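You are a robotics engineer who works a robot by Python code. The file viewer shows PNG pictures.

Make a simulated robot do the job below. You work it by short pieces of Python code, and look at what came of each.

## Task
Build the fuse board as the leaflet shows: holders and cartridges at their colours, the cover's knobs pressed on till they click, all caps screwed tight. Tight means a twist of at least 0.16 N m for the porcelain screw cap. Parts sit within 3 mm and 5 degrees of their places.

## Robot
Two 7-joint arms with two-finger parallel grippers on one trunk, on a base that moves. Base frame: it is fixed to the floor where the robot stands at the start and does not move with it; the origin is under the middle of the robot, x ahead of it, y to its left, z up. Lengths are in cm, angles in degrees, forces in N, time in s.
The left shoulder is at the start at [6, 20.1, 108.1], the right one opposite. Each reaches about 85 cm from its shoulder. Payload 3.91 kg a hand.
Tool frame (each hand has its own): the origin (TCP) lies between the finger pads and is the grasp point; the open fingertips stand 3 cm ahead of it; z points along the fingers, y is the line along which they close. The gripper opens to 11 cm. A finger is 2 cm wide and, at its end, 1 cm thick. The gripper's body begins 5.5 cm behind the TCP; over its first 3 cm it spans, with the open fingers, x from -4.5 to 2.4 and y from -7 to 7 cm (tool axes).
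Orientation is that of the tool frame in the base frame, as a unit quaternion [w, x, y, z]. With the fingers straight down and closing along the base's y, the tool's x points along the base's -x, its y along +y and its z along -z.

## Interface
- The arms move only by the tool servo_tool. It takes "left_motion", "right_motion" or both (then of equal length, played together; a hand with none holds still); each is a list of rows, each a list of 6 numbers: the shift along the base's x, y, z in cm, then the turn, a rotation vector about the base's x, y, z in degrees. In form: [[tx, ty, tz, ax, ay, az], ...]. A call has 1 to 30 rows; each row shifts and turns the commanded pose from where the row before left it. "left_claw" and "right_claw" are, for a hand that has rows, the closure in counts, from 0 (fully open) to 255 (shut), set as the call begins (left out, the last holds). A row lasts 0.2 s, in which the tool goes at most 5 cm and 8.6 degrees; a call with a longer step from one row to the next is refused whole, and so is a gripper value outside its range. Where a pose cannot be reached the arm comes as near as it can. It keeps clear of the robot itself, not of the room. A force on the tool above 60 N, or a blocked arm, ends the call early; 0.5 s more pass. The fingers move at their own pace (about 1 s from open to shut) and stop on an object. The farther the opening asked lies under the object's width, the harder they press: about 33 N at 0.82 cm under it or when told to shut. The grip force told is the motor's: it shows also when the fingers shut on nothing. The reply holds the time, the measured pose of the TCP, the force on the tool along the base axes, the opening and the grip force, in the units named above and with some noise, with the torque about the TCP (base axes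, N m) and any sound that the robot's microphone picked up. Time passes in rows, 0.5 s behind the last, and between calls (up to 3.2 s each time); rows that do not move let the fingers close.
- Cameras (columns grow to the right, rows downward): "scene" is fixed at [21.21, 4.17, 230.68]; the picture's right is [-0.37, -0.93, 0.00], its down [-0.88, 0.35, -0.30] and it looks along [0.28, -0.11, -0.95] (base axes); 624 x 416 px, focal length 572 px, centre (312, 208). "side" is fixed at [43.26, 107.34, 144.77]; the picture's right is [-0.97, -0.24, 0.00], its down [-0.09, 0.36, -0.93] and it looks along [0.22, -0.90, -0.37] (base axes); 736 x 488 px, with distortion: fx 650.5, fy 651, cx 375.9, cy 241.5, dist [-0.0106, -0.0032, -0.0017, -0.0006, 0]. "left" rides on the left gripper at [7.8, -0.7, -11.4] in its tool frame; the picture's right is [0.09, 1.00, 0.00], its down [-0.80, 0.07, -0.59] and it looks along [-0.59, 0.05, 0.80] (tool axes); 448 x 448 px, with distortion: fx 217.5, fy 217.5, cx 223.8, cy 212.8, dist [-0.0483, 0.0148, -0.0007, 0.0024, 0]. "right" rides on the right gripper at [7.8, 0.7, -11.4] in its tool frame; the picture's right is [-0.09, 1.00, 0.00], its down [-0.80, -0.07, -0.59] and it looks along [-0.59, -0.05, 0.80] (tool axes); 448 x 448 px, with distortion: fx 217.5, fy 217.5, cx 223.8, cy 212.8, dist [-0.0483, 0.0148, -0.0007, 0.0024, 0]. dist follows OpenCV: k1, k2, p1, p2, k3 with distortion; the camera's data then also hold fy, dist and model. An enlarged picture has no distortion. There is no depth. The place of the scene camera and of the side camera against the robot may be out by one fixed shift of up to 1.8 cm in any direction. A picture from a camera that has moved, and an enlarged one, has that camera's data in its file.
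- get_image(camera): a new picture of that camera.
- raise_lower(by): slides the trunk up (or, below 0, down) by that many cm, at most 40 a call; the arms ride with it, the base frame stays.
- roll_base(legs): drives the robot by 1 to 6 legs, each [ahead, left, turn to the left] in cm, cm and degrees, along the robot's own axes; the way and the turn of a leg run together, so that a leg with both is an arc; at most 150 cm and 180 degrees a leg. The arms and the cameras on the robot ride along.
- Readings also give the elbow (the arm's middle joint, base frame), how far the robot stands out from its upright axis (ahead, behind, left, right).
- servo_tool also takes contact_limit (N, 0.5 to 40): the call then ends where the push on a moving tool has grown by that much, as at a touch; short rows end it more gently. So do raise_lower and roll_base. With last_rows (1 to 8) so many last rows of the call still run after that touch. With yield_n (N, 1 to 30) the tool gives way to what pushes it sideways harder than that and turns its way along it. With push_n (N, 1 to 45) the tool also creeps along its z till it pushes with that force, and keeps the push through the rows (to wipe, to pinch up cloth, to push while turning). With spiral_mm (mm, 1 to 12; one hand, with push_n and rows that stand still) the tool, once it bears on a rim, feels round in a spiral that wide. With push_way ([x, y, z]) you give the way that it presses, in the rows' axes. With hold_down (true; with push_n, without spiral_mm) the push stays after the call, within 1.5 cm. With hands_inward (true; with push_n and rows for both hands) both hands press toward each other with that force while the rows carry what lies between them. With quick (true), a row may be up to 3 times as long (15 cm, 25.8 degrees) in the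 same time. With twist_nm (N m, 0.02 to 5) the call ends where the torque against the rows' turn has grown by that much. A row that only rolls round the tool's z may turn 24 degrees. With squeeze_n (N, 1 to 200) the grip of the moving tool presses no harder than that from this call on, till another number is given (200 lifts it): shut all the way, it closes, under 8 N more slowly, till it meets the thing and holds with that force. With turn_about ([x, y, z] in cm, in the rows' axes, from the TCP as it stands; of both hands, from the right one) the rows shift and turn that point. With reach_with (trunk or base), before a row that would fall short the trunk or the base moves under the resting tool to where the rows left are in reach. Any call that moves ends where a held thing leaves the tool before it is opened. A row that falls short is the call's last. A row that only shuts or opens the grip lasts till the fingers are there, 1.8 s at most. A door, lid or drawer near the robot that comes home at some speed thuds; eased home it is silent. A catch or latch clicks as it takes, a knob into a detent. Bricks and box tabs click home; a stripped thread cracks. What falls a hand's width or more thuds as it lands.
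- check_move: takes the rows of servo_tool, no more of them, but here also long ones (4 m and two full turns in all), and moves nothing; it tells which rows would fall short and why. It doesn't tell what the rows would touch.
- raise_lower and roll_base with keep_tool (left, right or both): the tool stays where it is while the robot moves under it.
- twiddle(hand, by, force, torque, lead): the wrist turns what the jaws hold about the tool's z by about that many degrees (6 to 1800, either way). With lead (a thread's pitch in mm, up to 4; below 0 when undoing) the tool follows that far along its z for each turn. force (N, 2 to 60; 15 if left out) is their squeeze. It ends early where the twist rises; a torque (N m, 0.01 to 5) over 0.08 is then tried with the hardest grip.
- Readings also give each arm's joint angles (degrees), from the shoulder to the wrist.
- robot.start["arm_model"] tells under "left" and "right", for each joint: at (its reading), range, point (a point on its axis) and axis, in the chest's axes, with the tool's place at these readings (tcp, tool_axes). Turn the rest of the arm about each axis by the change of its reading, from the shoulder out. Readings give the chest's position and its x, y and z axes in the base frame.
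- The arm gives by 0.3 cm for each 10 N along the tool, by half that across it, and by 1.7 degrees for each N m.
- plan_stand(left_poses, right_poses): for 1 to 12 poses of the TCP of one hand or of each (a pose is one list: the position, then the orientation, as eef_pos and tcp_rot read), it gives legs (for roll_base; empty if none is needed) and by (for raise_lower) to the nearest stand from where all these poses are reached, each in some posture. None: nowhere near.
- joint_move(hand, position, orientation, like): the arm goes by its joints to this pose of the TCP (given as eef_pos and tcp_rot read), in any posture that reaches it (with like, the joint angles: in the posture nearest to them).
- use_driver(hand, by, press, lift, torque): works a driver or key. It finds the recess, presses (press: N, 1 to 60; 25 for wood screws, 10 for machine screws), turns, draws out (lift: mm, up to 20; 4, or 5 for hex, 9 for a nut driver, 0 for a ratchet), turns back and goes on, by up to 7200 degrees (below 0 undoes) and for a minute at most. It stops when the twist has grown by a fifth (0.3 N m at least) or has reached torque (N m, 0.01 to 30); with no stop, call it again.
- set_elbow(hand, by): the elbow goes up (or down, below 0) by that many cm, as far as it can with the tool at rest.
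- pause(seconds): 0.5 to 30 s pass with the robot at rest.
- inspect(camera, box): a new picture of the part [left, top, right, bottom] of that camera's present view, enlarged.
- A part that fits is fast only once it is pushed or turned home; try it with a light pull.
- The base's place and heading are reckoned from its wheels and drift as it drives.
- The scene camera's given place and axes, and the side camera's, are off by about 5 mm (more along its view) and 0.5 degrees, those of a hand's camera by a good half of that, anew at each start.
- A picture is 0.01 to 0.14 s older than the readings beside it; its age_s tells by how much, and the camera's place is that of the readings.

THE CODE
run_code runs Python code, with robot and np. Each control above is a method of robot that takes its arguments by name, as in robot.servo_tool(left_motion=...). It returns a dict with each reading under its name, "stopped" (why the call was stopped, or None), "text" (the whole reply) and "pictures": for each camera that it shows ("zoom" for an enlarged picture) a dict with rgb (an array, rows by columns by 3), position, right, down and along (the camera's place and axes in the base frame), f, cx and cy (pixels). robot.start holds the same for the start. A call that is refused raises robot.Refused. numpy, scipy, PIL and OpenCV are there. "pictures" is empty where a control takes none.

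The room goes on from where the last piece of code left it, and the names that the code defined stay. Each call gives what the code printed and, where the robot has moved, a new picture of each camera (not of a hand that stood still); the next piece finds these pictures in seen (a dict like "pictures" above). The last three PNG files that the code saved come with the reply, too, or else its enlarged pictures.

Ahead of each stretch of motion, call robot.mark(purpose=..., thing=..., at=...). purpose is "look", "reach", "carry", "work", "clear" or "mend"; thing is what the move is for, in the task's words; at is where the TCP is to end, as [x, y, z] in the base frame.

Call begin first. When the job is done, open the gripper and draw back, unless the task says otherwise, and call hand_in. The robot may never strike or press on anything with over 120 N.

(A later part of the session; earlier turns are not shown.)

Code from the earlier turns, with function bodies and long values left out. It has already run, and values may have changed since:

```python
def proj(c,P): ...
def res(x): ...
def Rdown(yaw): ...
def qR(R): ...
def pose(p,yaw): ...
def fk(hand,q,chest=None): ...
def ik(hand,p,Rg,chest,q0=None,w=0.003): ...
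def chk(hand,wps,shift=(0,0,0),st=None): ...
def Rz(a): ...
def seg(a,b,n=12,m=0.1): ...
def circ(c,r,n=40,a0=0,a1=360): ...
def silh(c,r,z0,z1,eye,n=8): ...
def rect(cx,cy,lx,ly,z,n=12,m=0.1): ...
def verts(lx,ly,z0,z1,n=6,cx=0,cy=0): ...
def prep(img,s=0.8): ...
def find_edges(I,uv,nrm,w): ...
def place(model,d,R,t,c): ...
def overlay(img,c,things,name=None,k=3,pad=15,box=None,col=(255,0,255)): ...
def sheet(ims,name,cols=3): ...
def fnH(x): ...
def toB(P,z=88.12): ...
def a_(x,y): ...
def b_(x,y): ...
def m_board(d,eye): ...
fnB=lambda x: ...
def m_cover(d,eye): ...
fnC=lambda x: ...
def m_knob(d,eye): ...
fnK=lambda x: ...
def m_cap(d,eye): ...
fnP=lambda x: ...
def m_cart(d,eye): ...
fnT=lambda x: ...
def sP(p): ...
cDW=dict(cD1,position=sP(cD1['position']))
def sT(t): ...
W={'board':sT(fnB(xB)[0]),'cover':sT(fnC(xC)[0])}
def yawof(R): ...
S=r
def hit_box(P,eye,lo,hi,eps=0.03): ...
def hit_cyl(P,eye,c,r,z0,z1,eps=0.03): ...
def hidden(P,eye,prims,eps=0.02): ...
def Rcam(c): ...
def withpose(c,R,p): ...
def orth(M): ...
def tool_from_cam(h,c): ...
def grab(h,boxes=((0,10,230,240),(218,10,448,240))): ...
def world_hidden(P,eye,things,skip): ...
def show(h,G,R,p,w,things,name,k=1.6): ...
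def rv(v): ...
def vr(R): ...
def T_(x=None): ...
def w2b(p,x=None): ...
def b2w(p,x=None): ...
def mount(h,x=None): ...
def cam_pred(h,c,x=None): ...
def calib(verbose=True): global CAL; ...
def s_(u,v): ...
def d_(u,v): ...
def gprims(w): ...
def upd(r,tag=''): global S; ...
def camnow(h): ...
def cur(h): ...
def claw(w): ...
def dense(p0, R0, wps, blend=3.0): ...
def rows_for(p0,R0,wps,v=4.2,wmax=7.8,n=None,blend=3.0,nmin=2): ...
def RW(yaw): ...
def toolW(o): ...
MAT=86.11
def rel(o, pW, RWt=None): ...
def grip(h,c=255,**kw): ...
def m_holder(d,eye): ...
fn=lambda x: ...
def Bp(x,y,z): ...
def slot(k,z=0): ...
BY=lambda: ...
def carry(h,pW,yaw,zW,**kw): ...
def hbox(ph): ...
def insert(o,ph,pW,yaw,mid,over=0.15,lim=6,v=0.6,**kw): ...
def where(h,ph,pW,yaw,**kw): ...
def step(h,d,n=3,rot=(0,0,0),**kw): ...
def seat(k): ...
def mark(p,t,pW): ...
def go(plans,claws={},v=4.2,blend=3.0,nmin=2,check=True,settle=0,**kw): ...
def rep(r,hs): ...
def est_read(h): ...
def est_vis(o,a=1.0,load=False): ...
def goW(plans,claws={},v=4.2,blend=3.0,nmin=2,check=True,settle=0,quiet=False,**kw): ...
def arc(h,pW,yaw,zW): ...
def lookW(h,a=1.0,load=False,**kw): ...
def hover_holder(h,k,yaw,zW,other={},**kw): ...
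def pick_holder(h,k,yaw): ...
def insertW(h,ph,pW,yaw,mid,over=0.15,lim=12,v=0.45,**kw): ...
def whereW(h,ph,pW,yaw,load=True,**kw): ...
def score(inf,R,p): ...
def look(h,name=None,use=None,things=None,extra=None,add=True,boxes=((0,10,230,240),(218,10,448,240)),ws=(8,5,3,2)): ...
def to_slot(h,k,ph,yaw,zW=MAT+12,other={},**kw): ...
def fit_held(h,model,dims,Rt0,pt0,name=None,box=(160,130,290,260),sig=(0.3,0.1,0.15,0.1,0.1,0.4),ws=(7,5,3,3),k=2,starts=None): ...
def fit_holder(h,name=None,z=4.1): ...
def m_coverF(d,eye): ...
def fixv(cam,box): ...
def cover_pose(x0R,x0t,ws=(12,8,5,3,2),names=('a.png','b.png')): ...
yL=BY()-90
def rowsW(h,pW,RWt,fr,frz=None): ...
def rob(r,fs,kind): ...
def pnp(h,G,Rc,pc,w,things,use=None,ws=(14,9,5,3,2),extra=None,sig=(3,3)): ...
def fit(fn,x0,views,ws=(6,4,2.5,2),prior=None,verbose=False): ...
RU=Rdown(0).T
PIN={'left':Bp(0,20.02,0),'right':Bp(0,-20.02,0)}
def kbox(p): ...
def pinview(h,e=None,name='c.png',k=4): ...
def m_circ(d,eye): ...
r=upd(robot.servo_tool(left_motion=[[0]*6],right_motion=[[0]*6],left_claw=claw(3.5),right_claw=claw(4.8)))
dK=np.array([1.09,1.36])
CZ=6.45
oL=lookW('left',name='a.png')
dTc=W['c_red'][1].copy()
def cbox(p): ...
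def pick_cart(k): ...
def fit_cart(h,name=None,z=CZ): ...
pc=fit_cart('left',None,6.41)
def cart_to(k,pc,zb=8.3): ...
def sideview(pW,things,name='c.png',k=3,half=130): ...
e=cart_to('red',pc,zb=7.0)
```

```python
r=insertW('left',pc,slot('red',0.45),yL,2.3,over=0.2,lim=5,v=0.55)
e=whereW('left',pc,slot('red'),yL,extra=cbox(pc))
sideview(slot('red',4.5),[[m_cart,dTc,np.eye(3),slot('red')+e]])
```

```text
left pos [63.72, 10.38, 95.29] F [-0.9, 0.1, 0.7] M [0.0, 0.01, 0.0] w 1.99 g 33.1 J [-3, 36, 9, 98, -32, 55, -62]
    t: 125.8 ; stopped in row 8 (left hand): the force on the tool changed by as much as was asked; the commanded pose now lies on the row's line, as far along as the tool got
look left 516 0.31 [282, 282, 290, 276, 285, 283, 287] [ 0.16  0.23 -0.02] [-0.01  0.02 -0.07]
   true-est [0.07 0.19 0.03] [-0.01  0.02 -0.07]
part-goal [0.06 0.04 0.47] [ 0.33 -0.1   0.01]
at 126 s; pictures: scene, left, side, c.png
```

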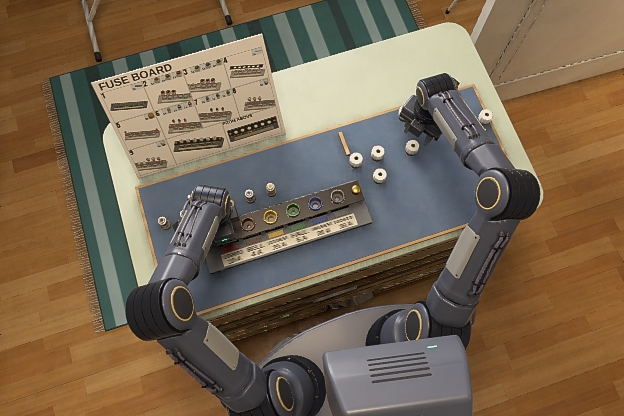

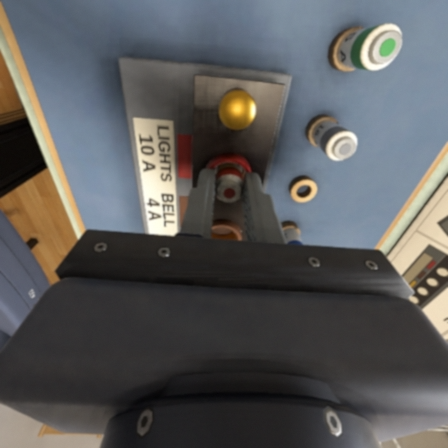

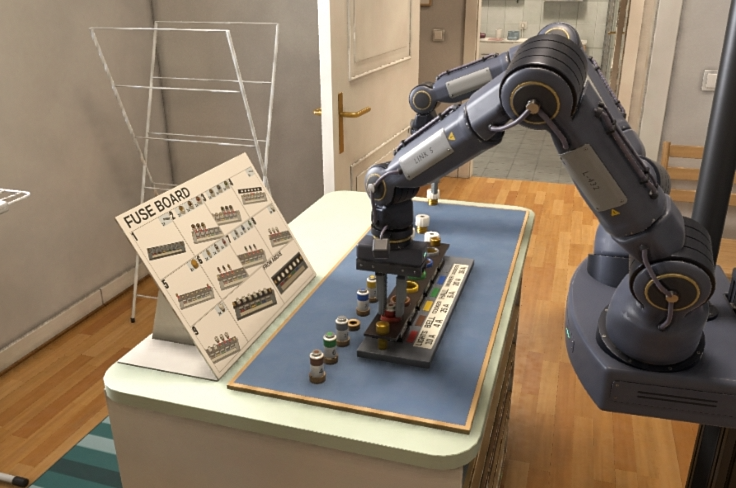

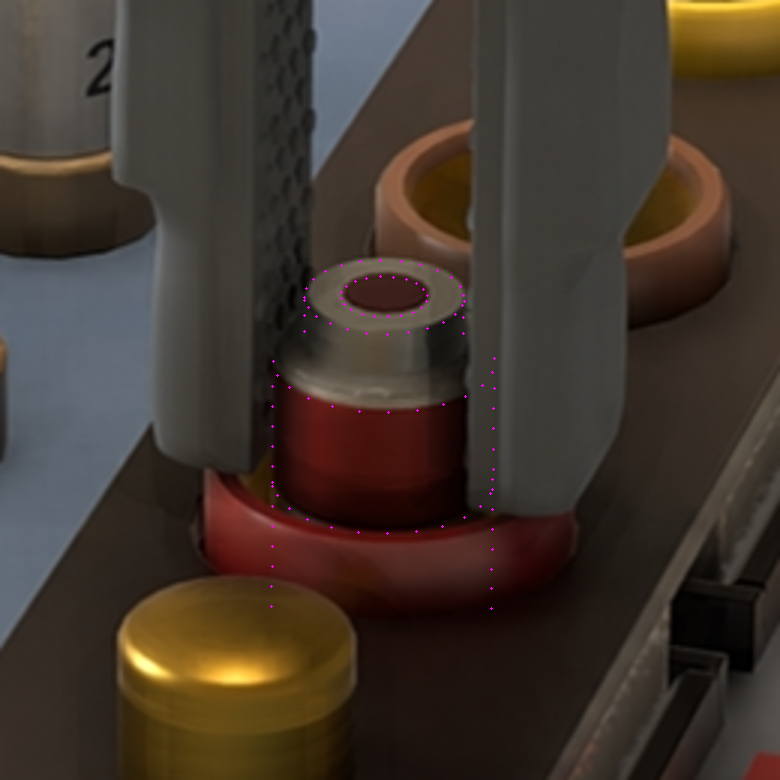

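```python
def leave_cart(k):
    mark('clear',k+' cartridge',slot(k,10))
    grip('left',claw(3.4));W['c_'+k]=[m_cart,dTc,np.eye(3),slot(k,0.49)]
    return lookW('left')
def hover_cart(k):
    mark('reach',k+' cartridge',W['c_'+k][3]+[0,0,CZ])
    goW({'left':arc('left',W['c_'+k][3]+[0,0,9.0],yL,MAT+12.0)},blend=1.5,settle=1)
    o=lookW('left');d=toolW(o)[0]-W['c_'+k][3];print(d.round(2));assert np.hypot(*d[:2])<0.5
CZ=6.5
leave_cart('red');hover_cart('brown');pc=pick_cart('brown');e=cart_to('brown',pc,zb=8.5)
sideview(slot('brown',5.5),[[m_cart,dTc,np.eye(3),slot('brown')+e]])
```

```text
left pos [63.75, 10.36, 95.28] F [0.8, -0.2, 1.2] M [0.0, 0.02, 0.03] w 3.37 g 0.0 J [-3, 36, 9, 98, -32, 55, -62]
    t: 126.5
look left 581 0.33 [297, 297, 303, 290, 297, 300, 295] [ 0.16  0.23 -0.02] [-0.    0.   -0.07]
   true-est [ 0.01 -0.02  0.01] [ 0.03  0.04 -0.  ]
left pos [72.3, 24.56, 95.78] F [-0.4, -0.5, 0.4] M [-0.03, -0.07, -0.02] w 3.42 g 0.1 J [12, 43, 8, 74, -28, 64, -87]
    t: 128.3
look left 205 0.3 [106, 106, 118, 97, 99, 109, 117] [0.09 0.21 0.14] [0. 0. 0.]
   true-est [-0.14 -0.03 -0.16] [ 0.02 -0.2  -0.1 ]
[-0.14 -0.03  8.84]
left pos [72.61, 24.53, 93.44] F [-0.7, 0.5, 0.3] M [-0.02, 0.01, -0.01] w 3.42 g 0.2 J [12, 45, 8, 74, -29, 62, -86]
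    t: 129.3
left pos [72.61, 24.56, 93.47] F [-0.2, -0.2, -0.1] M [-0.01, 0.0, -0.03] w 1.99 g 33.3 J [12, 45, 8, 74, -29, 62, -86]
    t: 130.1
look left 20 0.13 [9, 9, 11, 8, 9, 9, 8] [0.12 0.19 0.09] [ 0. -0. -0.]
   true-est [0.1  0.05 0.2 ] [-0.07 -0.16 -0.01]
tool-cart [0.1  0.05 6.7 ]
held [-0.02  0.04 -0.    0.01  0.06 -0.  ] 70 0.66 [39, 39, 39]
in hand [-0.02  0.04  6.69]
left pos [63.31, 4.32, 98.78] F [-0.3, -0.3, 0.0] M [0.0, -0.01, 0.05] w 1.99 g 32.5 J [-11, 37, 11, 94, -29, 61, -57]
    t: 133.2
look left 759 0.36 [383, 383, 383, 350, 383, 370, 384] [0.15 0.14 0.02] [-0.    0.01 -0.05]
   true-est [-0.01 -0.07 -0.05] [-0.15  0.51 -0.06]
part-goal [-0.07 -0.09  3.55] [-0.15  0.51 -0.06]
at 133 s; pictures: scene, left, side, b.png, a.png, c.png
```

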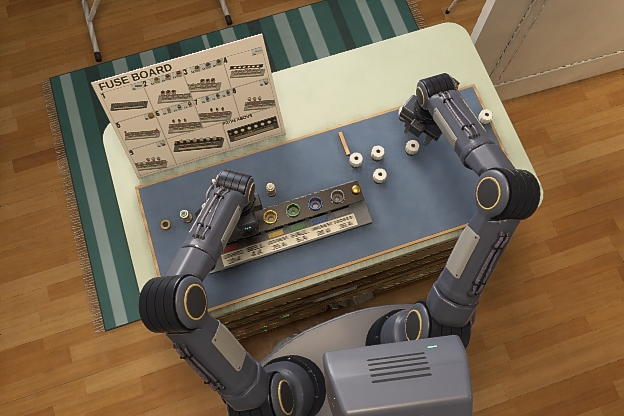

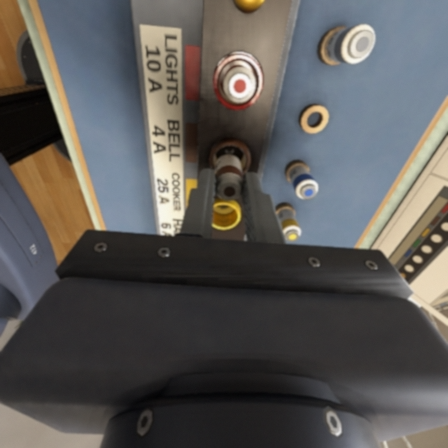

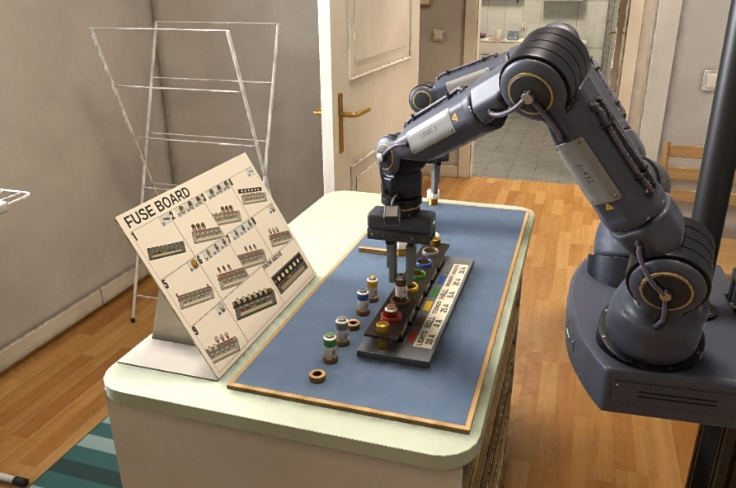

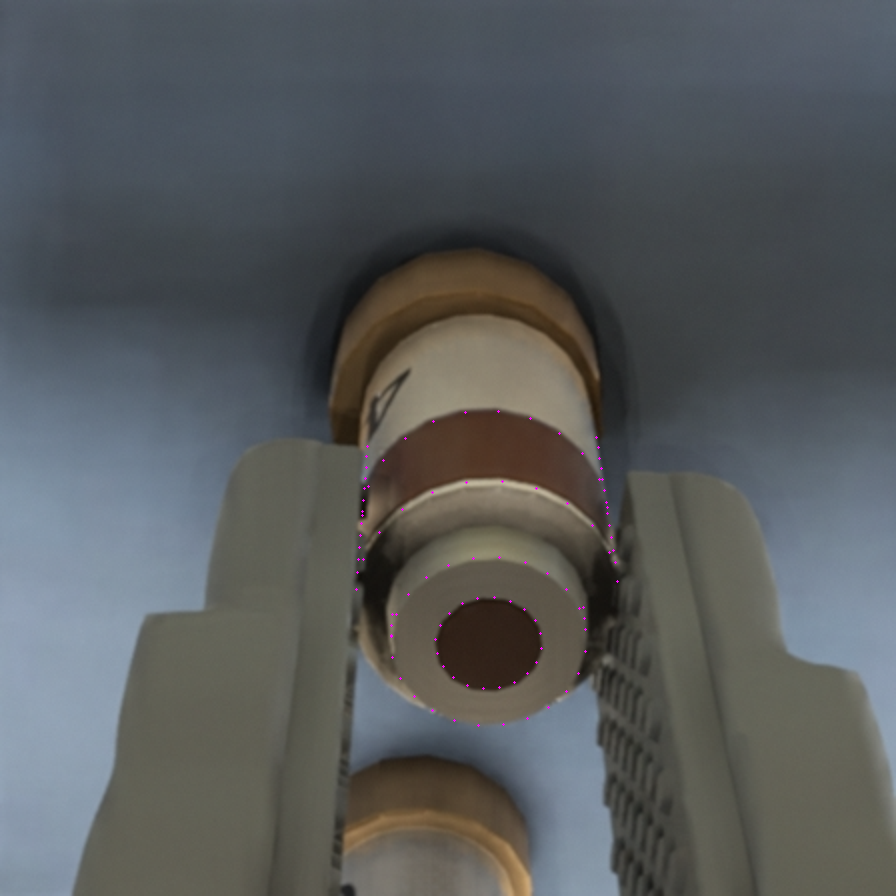

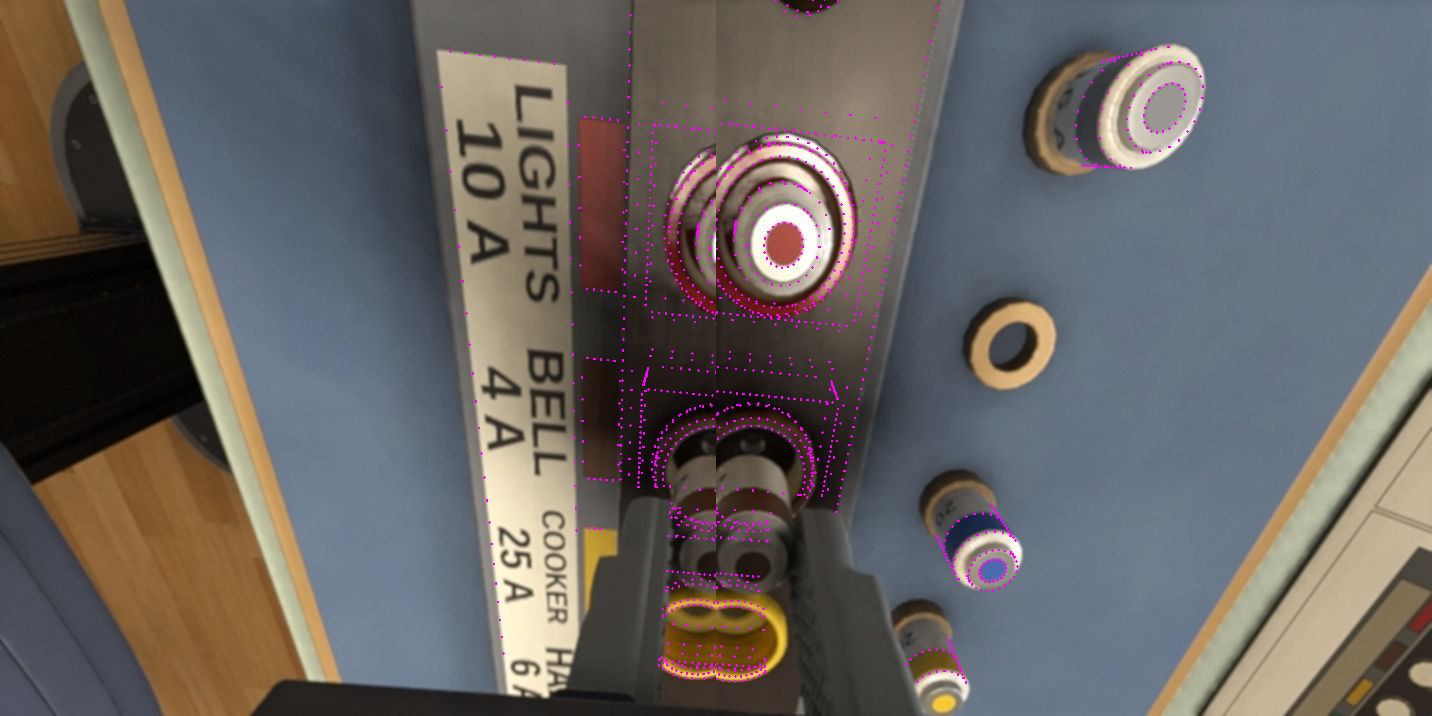

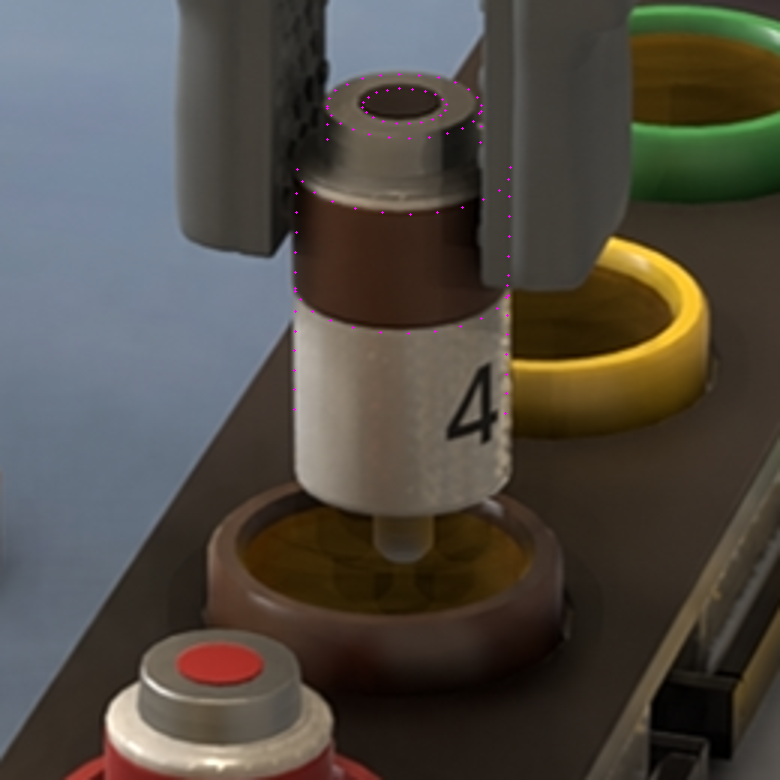

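```python
r=insertW('left',pc,slot('brown',0.45)+[0.03,0,0],yL,2.3,over=0.2,lim=5,v=0.55)
e=whereW('left',pc,slot('brown'),yL,extra=cbox(pc))
sideview(slot('brown',4.5),[[m_cart,dTc,np.eye(3),slot('brown',0.49)]])
```

```text
left pos [63.19, 4.51, 95.49] F [0.9, -0.2, 2.9] M [-0.02, -0.02, -0.02] w 1.99 g 33.3 J [-10, 40, 10, 96, -31, 55, -55]
    t: 135.3
look left 677 0.33 [337, 337, 341, 331, 337, 336, 335] [ 0.13  0.2  -0.06] [ 0.02  0.01 -0.07]
   true-est [ 0.03 -0.01  0.07] [ 0.16 -0.29 -0.04]
part-goal [0.09 0.01 0.32] [ 0.16 -0.29 -0.04]
at 135 s; pictures: scene, left, side, c.png
```

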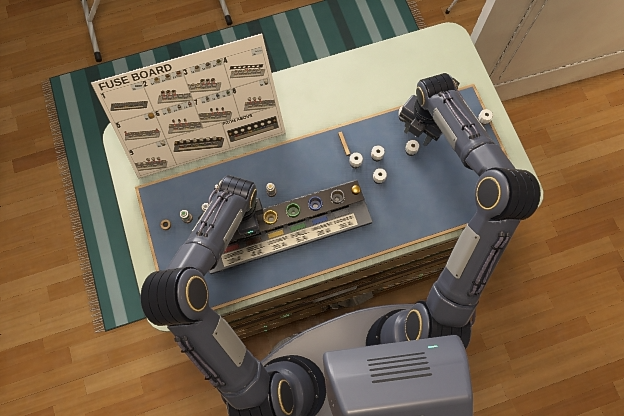

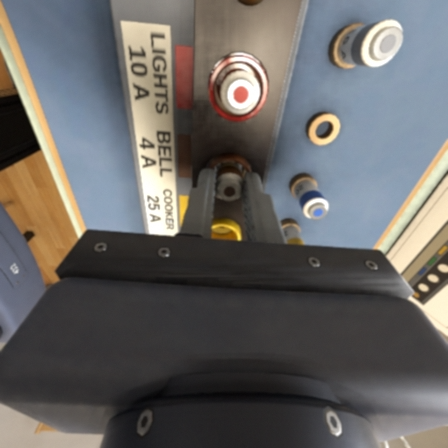

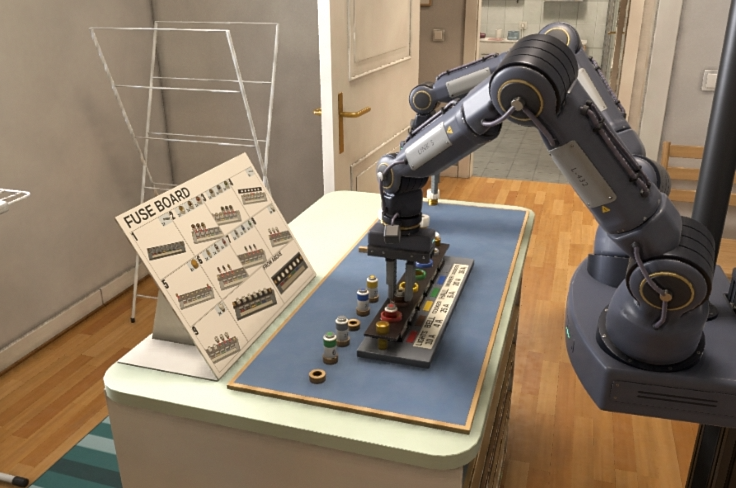

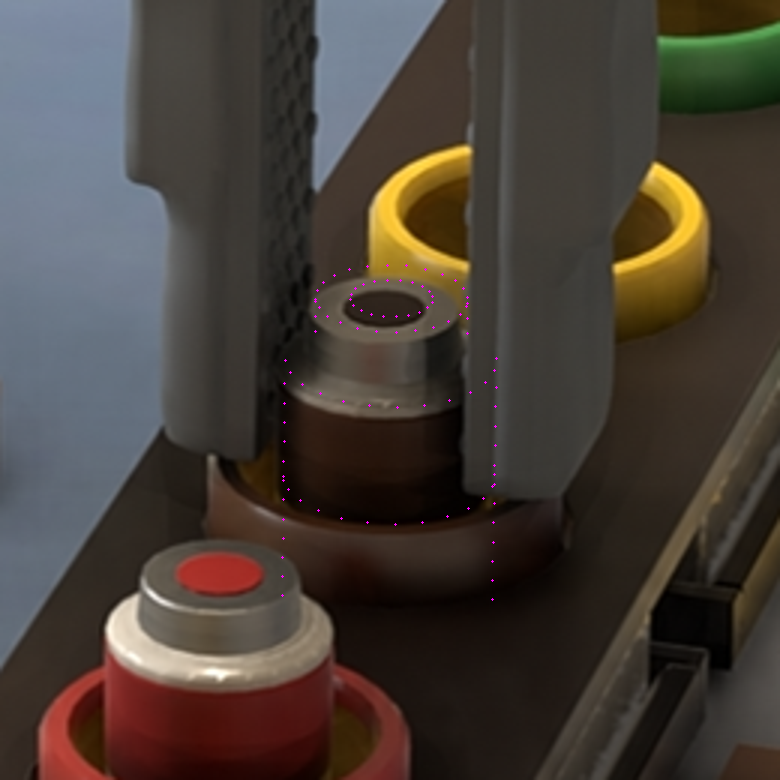

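```python
def leave_cart(k):
    mark('clear',k+' cartridge',slot(k,10))
    grip('left',claw(3.4));W['c_'+k]=[m_cart,dTc,np.eye(3),slot(k,0.42)]
    return lookW('left')
W['c_red'][3]=slot('red',0.42)
CZ=6.5
leave_cart('brown');hover_cart('yellow');pc=pick_cart('yellow');e=cart_to('yellow',pc,zb=7.0)
sideview(slot('yellow',5.5),[[m_cart,dTc,np.eye(3),slot('yellow')+e],W['c_brown'],W['c_red']],half=200,k=2.4)
```

```text
left pos [63.26, 4.57, 95.52] F [-0.2, 0.0, -0.4] M [0.0, -0.04, -0.01] w 3.41 g 0.1 J [-10, 40, 10, 96, -31, 55, -55]
    t: 136.9
look left 753 0.35 [366, 366, 372, 357, 366, 368, 369] [ 0.16  0.17 -0.05] [ 0.    0.02 -0.01]
   true-est [-0.04  0.09  0.06] [-0.01  0.1  -0.07]
left pos [71.01, -4.39, 95.83] F [1.1, -0.3, 0.1] M [0.01, -0.03, -0.02] w 3.41 g 0.1 J [-18, 56, 11, 70, -30, 67, -55]
    t: 138.7
look left 752 0.4 [361, 362, 371, 237, 212, 333, 364] [-0.01  0.11  0.09] [-0.   -0.   -0.01]
   true-est [ 0.08 -0.03 -0.12] [ 0.29 -0.23  0.02]
[ 0.08 -0.03  8.88]
left pos [70.74, -4.36, 93.4] F [0.2, 0.9, 0.2] M [0.03, 0.01, -0.02] w 3.41 g 0.0 J [-17, 58, 10, 71, -30, 64, -54]
    t: 139.6
left pos [70.77, -4.41, 93.44] F [-0.1, 0.4, 1.1] M [0.01, -0.01, 0.02] w 2.01 g 33.2 J [-17, 58, 10, 71, -30, 64, -54]
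    t: 140.6
look left 526 0.37 [245, 156, 124, 231, 157, 115, 257] [0.24 0.27 0.05] [ 0.02  0.02 -0.01]
   true-est [-0.09 -0.11  0.11] [-0.16  0.1   0.52]
tool-cart [-0.09 -0.11  6.61]
held [ 0.13  0.03 -0.    0.    0.04 -0.  ] 69 0.48 [44, 44, 30]
in hand [0.13 0.03 6.6 ]
left pos [63.06, -1.44, 98.67] F [-1.0, -0.6, -0.6] M [0.01, 0.0, -0.03] w 2.01 g 32.6 J [-17, 41, 11, 90, -29, 62, -50]
    t: 142.5
look left 656 0.36 [317, 318, 323, 309, 323, 309, 296] [ 0.07  0.17 -0.1 ] [ 0.01 -0.   -0.04]
   true-est [ 0.13  0.22 -0.07] [-0.09  0.05  0.1 ]
part-goal [0.13 0.21 3.53] [-0.09  0.05  0.1 ]
at 143 s; pictures: scene, left, side, b.png, a.png, c.png
```

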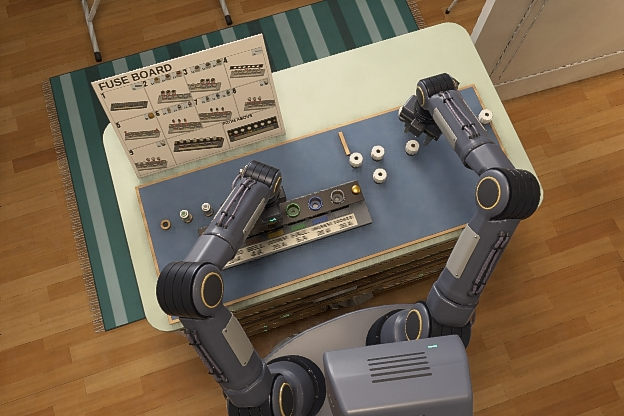

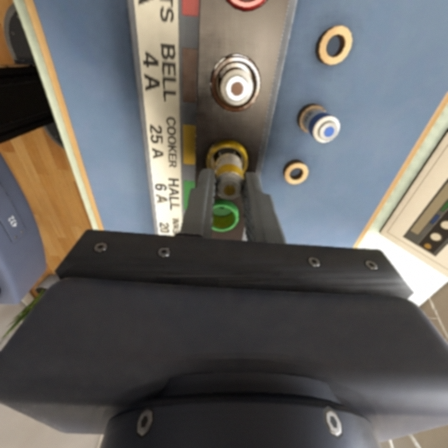

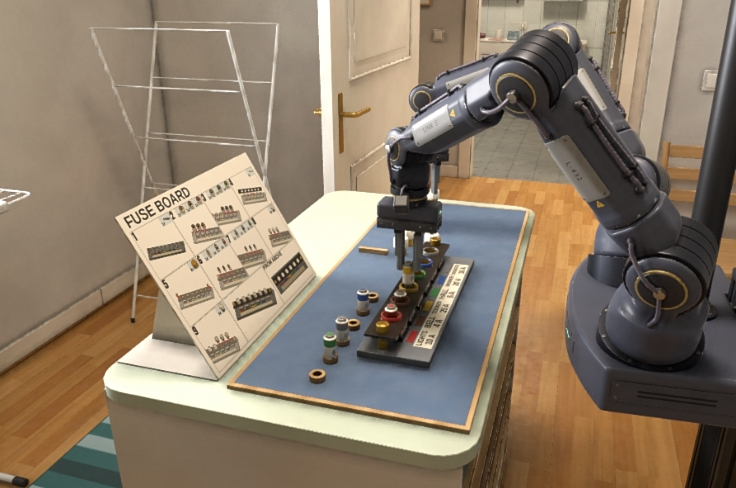

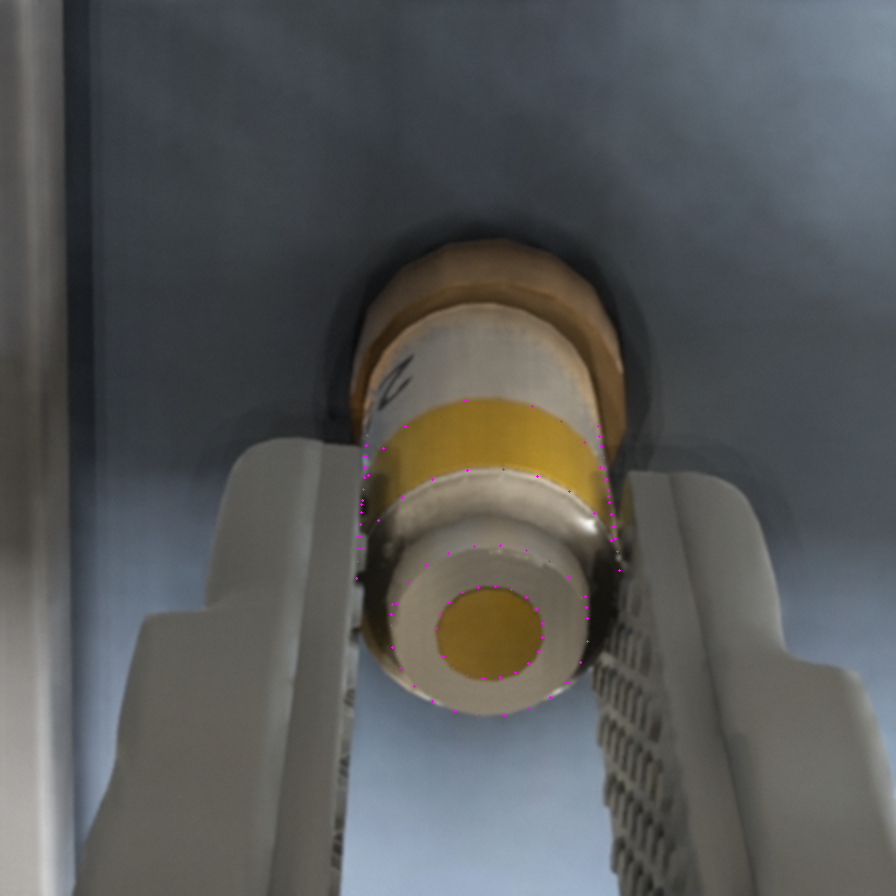

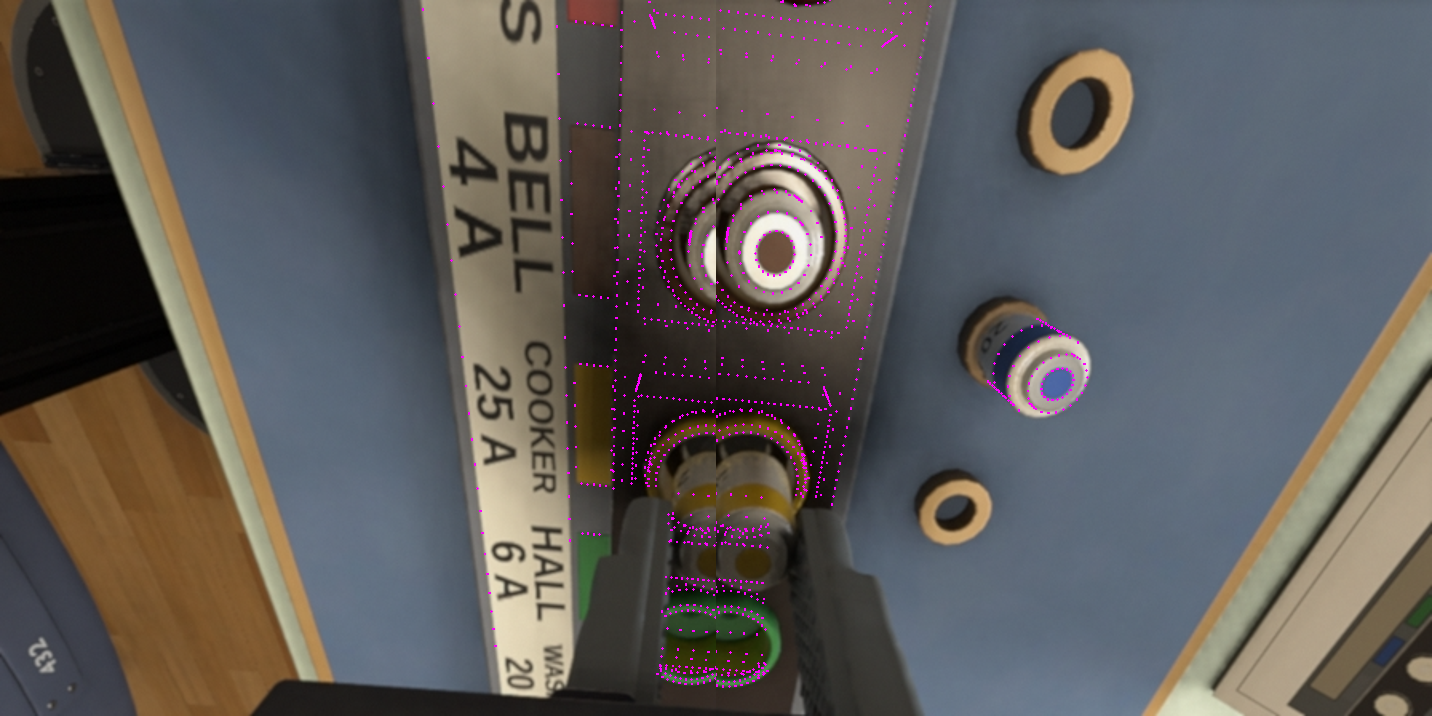

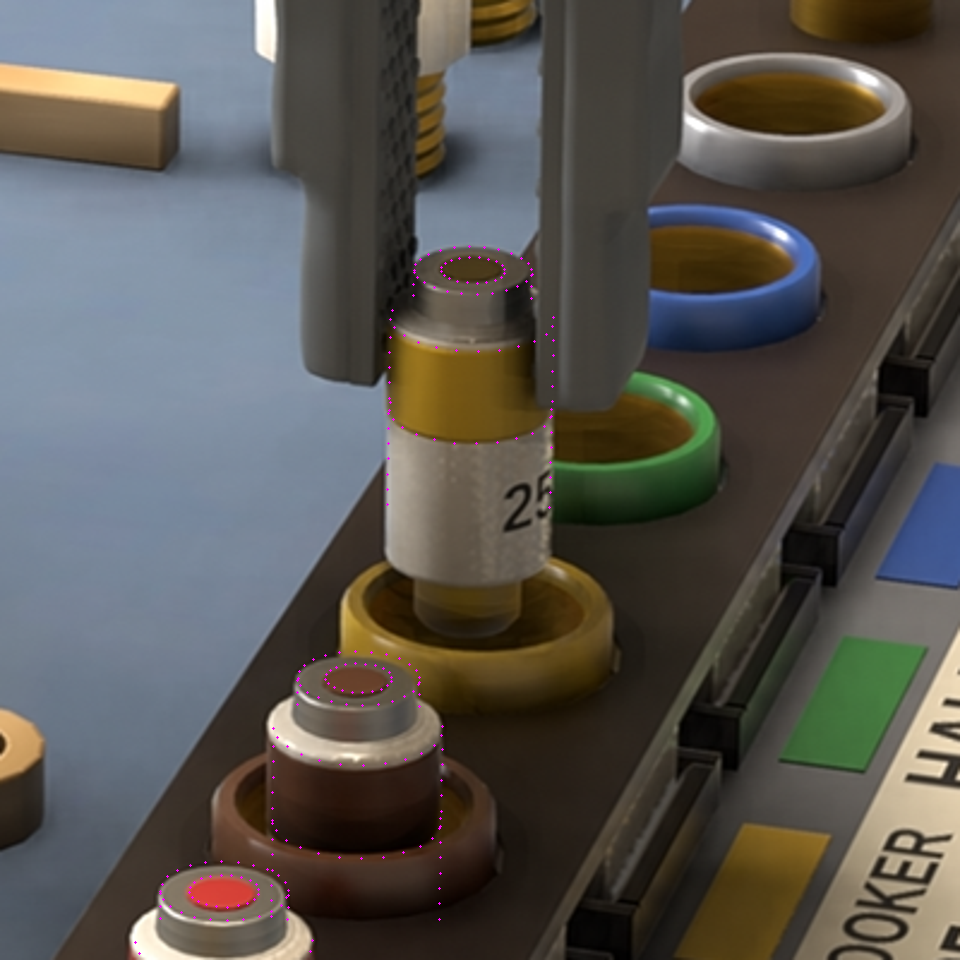

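```python
def put_cart(k,pc):
    r=insertW('left',pc,slot(k,0.4),yL,2.2,over=0.17,lim=7,v=0.55)
    e=whereW('left',pc,slot(k),yL,extra=cbox(pc))
    assert e[2]<0.6
put_cart('yellow',pc)
leave_cart('yellow');hover_cart('green');pc=pick_cart('green');e=cart_to('green',pc,zb=8.5)
sideview(slot('green',5.5),[[m_cart,dTc,np.eye(3),slot('green')+e],W['c_brown'],W['c_yellow']],half=200,k=2.4)
```

```text
left pos [62.8, -1.81, 95.51] F [1.3, 0.5, 1.7] M [0.06, -0.09, 0.03] w 2.01 g 32.7 J [-17, 44, 10, 92, -31, 57, -49]
    t: 144.5
look left 558 0.37 [274, 273, 164, 261, 269, 264, 262] [0.03 0.28 0.02] [ 0.02  0.01 -0.01]
   true-est [-0.05 -0.12  0.13] [ 0.13 -0.17 -0.46]
part-goal [-0.03 -0.11  0.36] [ 0.13 -0.17 -0.46]
left pos [62.75, -1.87, 95.45] F [-0.7, 0.0, -0.5] M [0.02, -0.05, 0.01] w 3.39 g 0.0 J [-17, 44, 10, 92, -31, 57, -49]
    t: 145.5
look left 632 0.41 [267, 267, 279, 152, 274, 173, 267] [0.06 0.1  0.04] [ 0.03 -0.02 -0.02]
   true-est [-0.03 -0.08 -0.  ] [0.04 0.09 0.05]
left pos [72.07, 18.93, 95.81] F [-0.7, 0.3, 0.0] M [0.0, 0.0, 0.0] w 3.39 g 0.1 J [6, 44, 8, 76, -29, 64, -79]
    t: 147.5
look left 335 0.27 [182, 182, 191, 173, 181, 183, 186] [ 0.1   0.17 -0.  ] [-0.   -0.01 -0.01]
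   true-est [-0.09  0.11  0.01] [0.02 0.02 0.06]
[-0.09  0.11  9.01]
left pos [72.18, 18.88, 93.4] F [0.2, -0.5, -0.3] M [-0.04, -0.02, 0.01] w 3.39 g 0.1 J [6, 46, 8, 77, -30, 61, -79]
    t: 148.5
left pos [72.22, 18.87, 93.33] F [-1.1, 0.0, 0.3] M [0.02, -0.01, 0.01] w 2.0 g 32.9 J [7, 46, 8, 77, -30, 61, -79]
    t: 149.3
look left 99 0.31 [49, 49, 54, 41, 47, 48, 54] [0.05 0.15 0.05] [-0.01 -0.01 -0.01]
   true-est [ 0.06  0.09 -0.09] [-0.38  0.25  0.12]
tool-cart [0.06 0.09 6.41]
held [-0.04  0.02 -0.    0.    0.06  0.  ] 70 0.67 [38, 38, 38]
in hand [-0.04  0.02  6.4 ]
left pos [62.5, -7.51, 98.5] F [-0.4, 0.9, -0.4] M [0.01, -0.01, 0.01] w 2.0 g 32.8 J [-24, 47, 12, 86, -29, 63, -44]
    t: 152.8
look left 622 0.4 [184, 131, 265, 126, 155, 138, 294] [ 0.31  0.19 -0.04] [-0.03  0.05 -0.06]
   true-est [-0.01 -0.   -0.09] [-0.   -0.2   0.01]
part-goal [ 0.01 -0.    3.51] [-0.   -0.2   0.01]
at 153 s; pictures: scene, left, side, b.png, a.png, c.png
```

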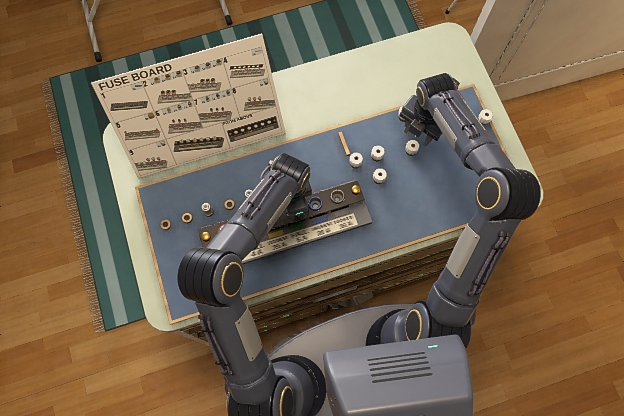

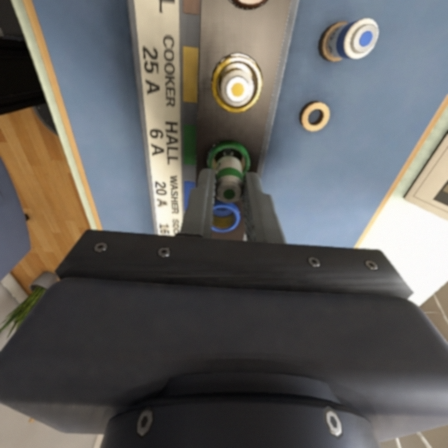

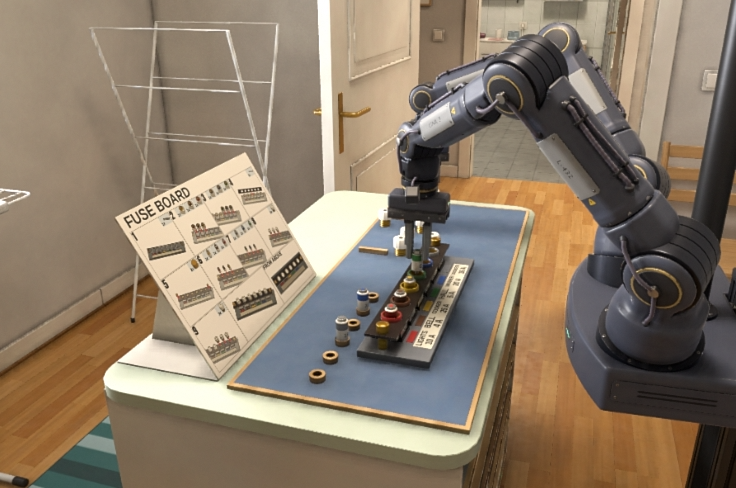

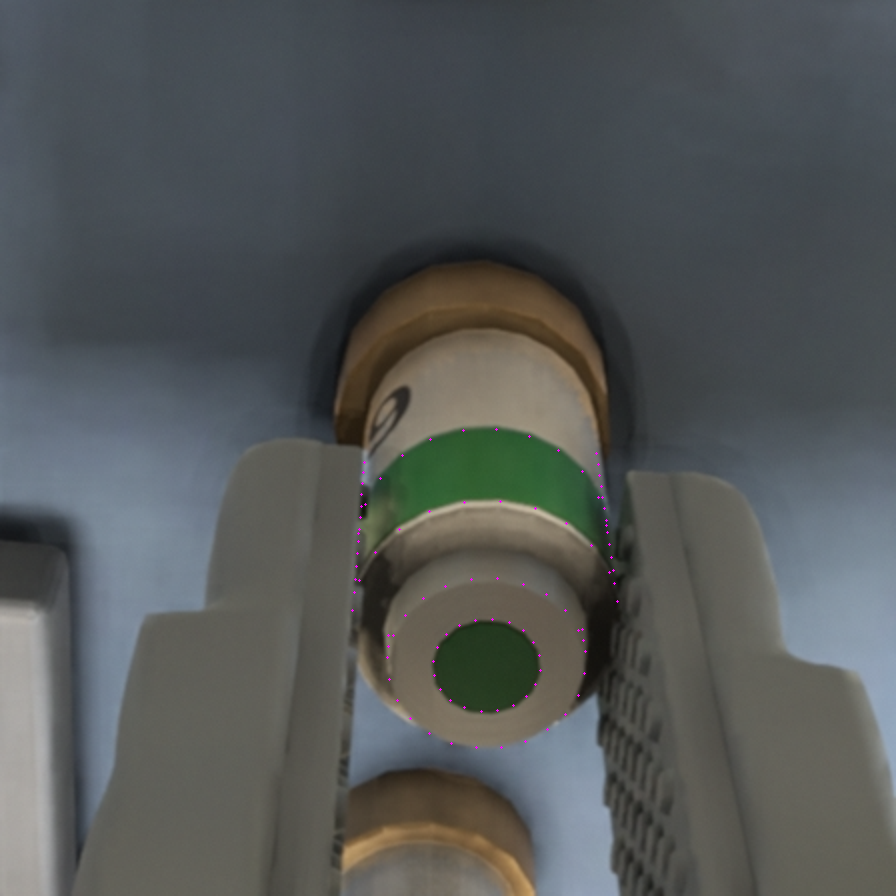

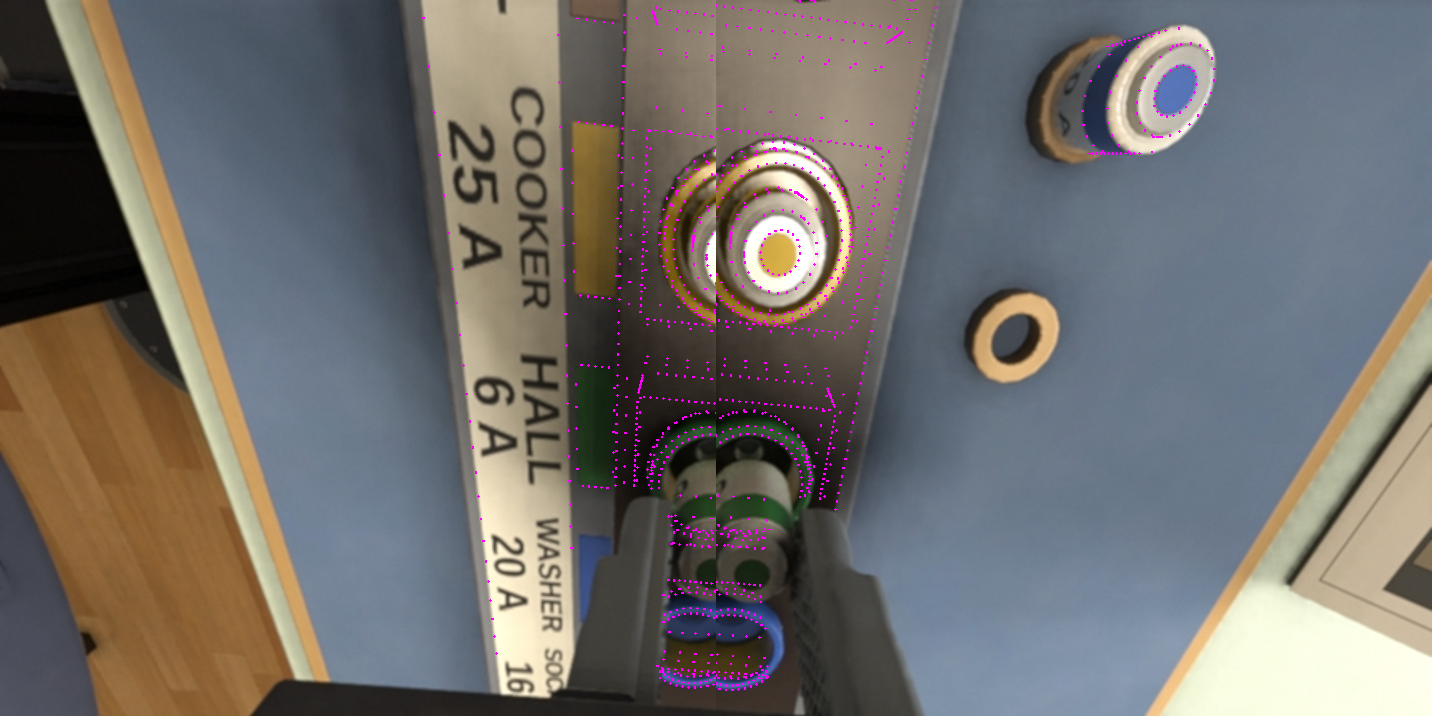

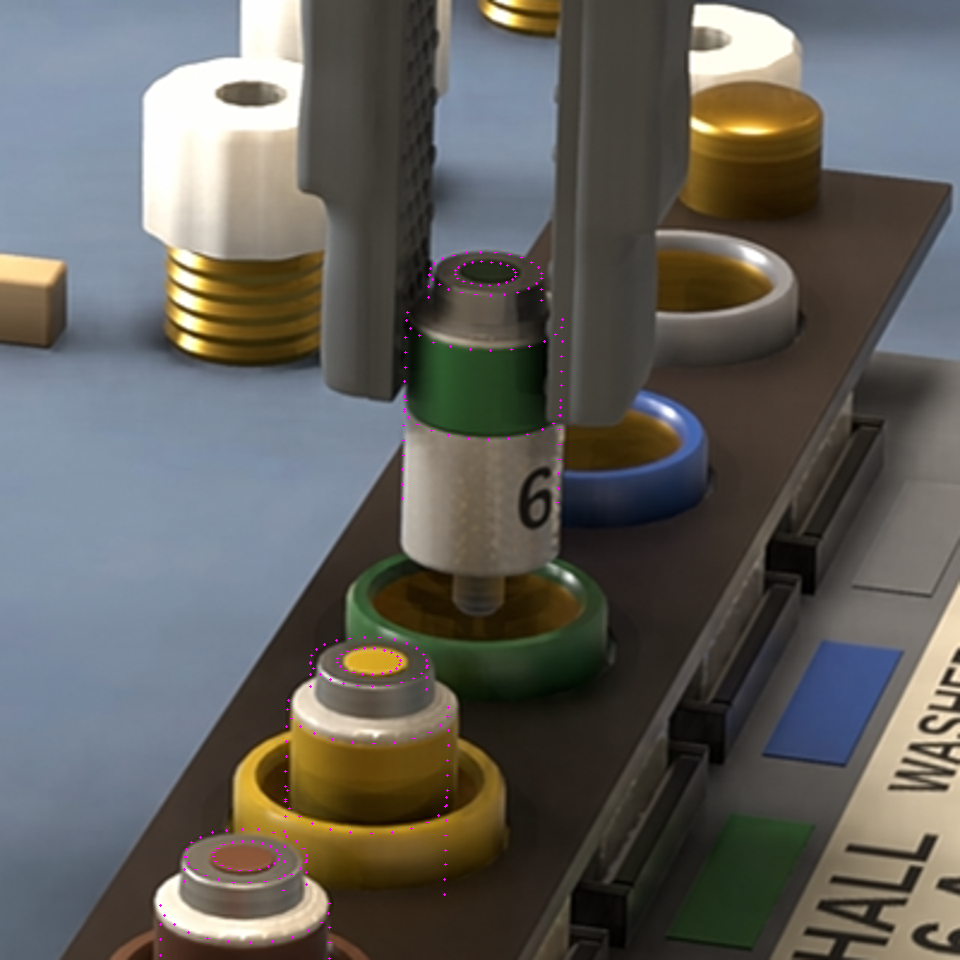

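```python
CZ=6.55
put_cart('green',pc)
leave_cart('green');hover_cart('blue');pc=pick_cart('blue');e=cart_to('blue',pc,zb=8.3)
sideview(slot('blue',5.5),[[m_cart,dTc,np.eye(3),slot('blue')+e],W['c_green'],W['c_yellow']],half=200,k=2.4)
```

```text
left pos [62.65, -7.63, 95.39] F [-0.7, -1.2, 2.8] M [-0.03, 0.06, 0.0] w 2.0 g 33.1 J [-23, 50, 11, 87, -30, 58, -43]
    t: 154.7
look left 530 0.4 [251, 251, 247, 246, 247, 252, 244] [ 0.2   0.21 -0.08] [-0.03  0.05 -0.11]
   true-est [ 0.1  -0.02  0.23] [-0.1  -0.2   0.03]
part-goal [ 0.12 -0.03  0.46] [-0.1  -0.2   0.03]
left pos [62.67, -7.6, 95.44] F [1.7, -0.2, 4.8] M [0.02, 0.05, -0.02] w 3.39 g 0.1 J [-23, 50, 11, 87, -30, 59, -43]
    t: 155.4
look left 599 0.43 [268, 254, 199, 126, 188, 254, 272] [0.34 0.2  0.14] [-0.04  0.05 -0.08]
   true-est [ 0.09 -0.06  0.06] [0.15 0.01 0.02]
left pos [71.01, 1.44, 95.62] F [0.1, 0.0, 0.1] M [-0.04, 0.01, -0.01] w 3.38 g 0.0 J [-12, 52, 10, 74, -30, 64, -60]
    t: 157.0
look left 692 0.43 [308, 308, 317, 273, 297, 306, 310] [ 0.1   0.14 -0.06] [-0.01 -0.01 -0.02]
   true-est [-0.1  -0.04 -0.24] [-0.04  0.04  0.05]
[-0.1  -0.04  8.76]
left pos [71.25, 1.35, 93.51] F [0.4, -0.6, -0.1] M [0.0, -0.01, 0.0] w 3.38 g 0.1 J [-11, 54, 9, 75, -30, 62, -59]
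    t: 158.0
left pos [71.07, 1.4, 93.67] F [-0.3, 1.0, -0.5] M [-0.03, 0.01, -0.06] w 1.99 g 33.2 J [-11, 53, 9, 75, -30, 62, -59]
    t: 159.0
look left 434 0.43 [167, 169, 174, 163, 137, 164, 165] [0.08 0.15 0.02] [-0.01 -0.01 -0.02]
   true-est [-0.01 -0.02  0.12] [0.04 0.12 0.07]
tool-cart [-0.01 -0.02  6.67]
held [ 0.02  0.02 -0.   -0.01  0.05  0.  ] 69 0.61 [41, 41, 41]
in hand [0.02 0.02 6.67]
left pos [62.06, -13.55, 98.87] F [0.3, -0.1, 0.5] M [0.03, -0.04, -0.01] w 1.99 g 33.2 J [-30, 53, 12, 78, -28, 67, -40]
    t: 161.8
look left 537 0.37 [251, 251, 195, 249, 248, 253, 251] [0.1  0.24 0.03] [-0.   -0.02  0.03]
   true-est [-0.09 -0.03  0.12] [ 0.12  0.1  -0.3 ]
part-goal [-0.1  -0.01  3.72] [ 0.12  0.1  -0.3 ]
at 162 s; pictures: scene, left, side, b.png, a.png, c.png
```

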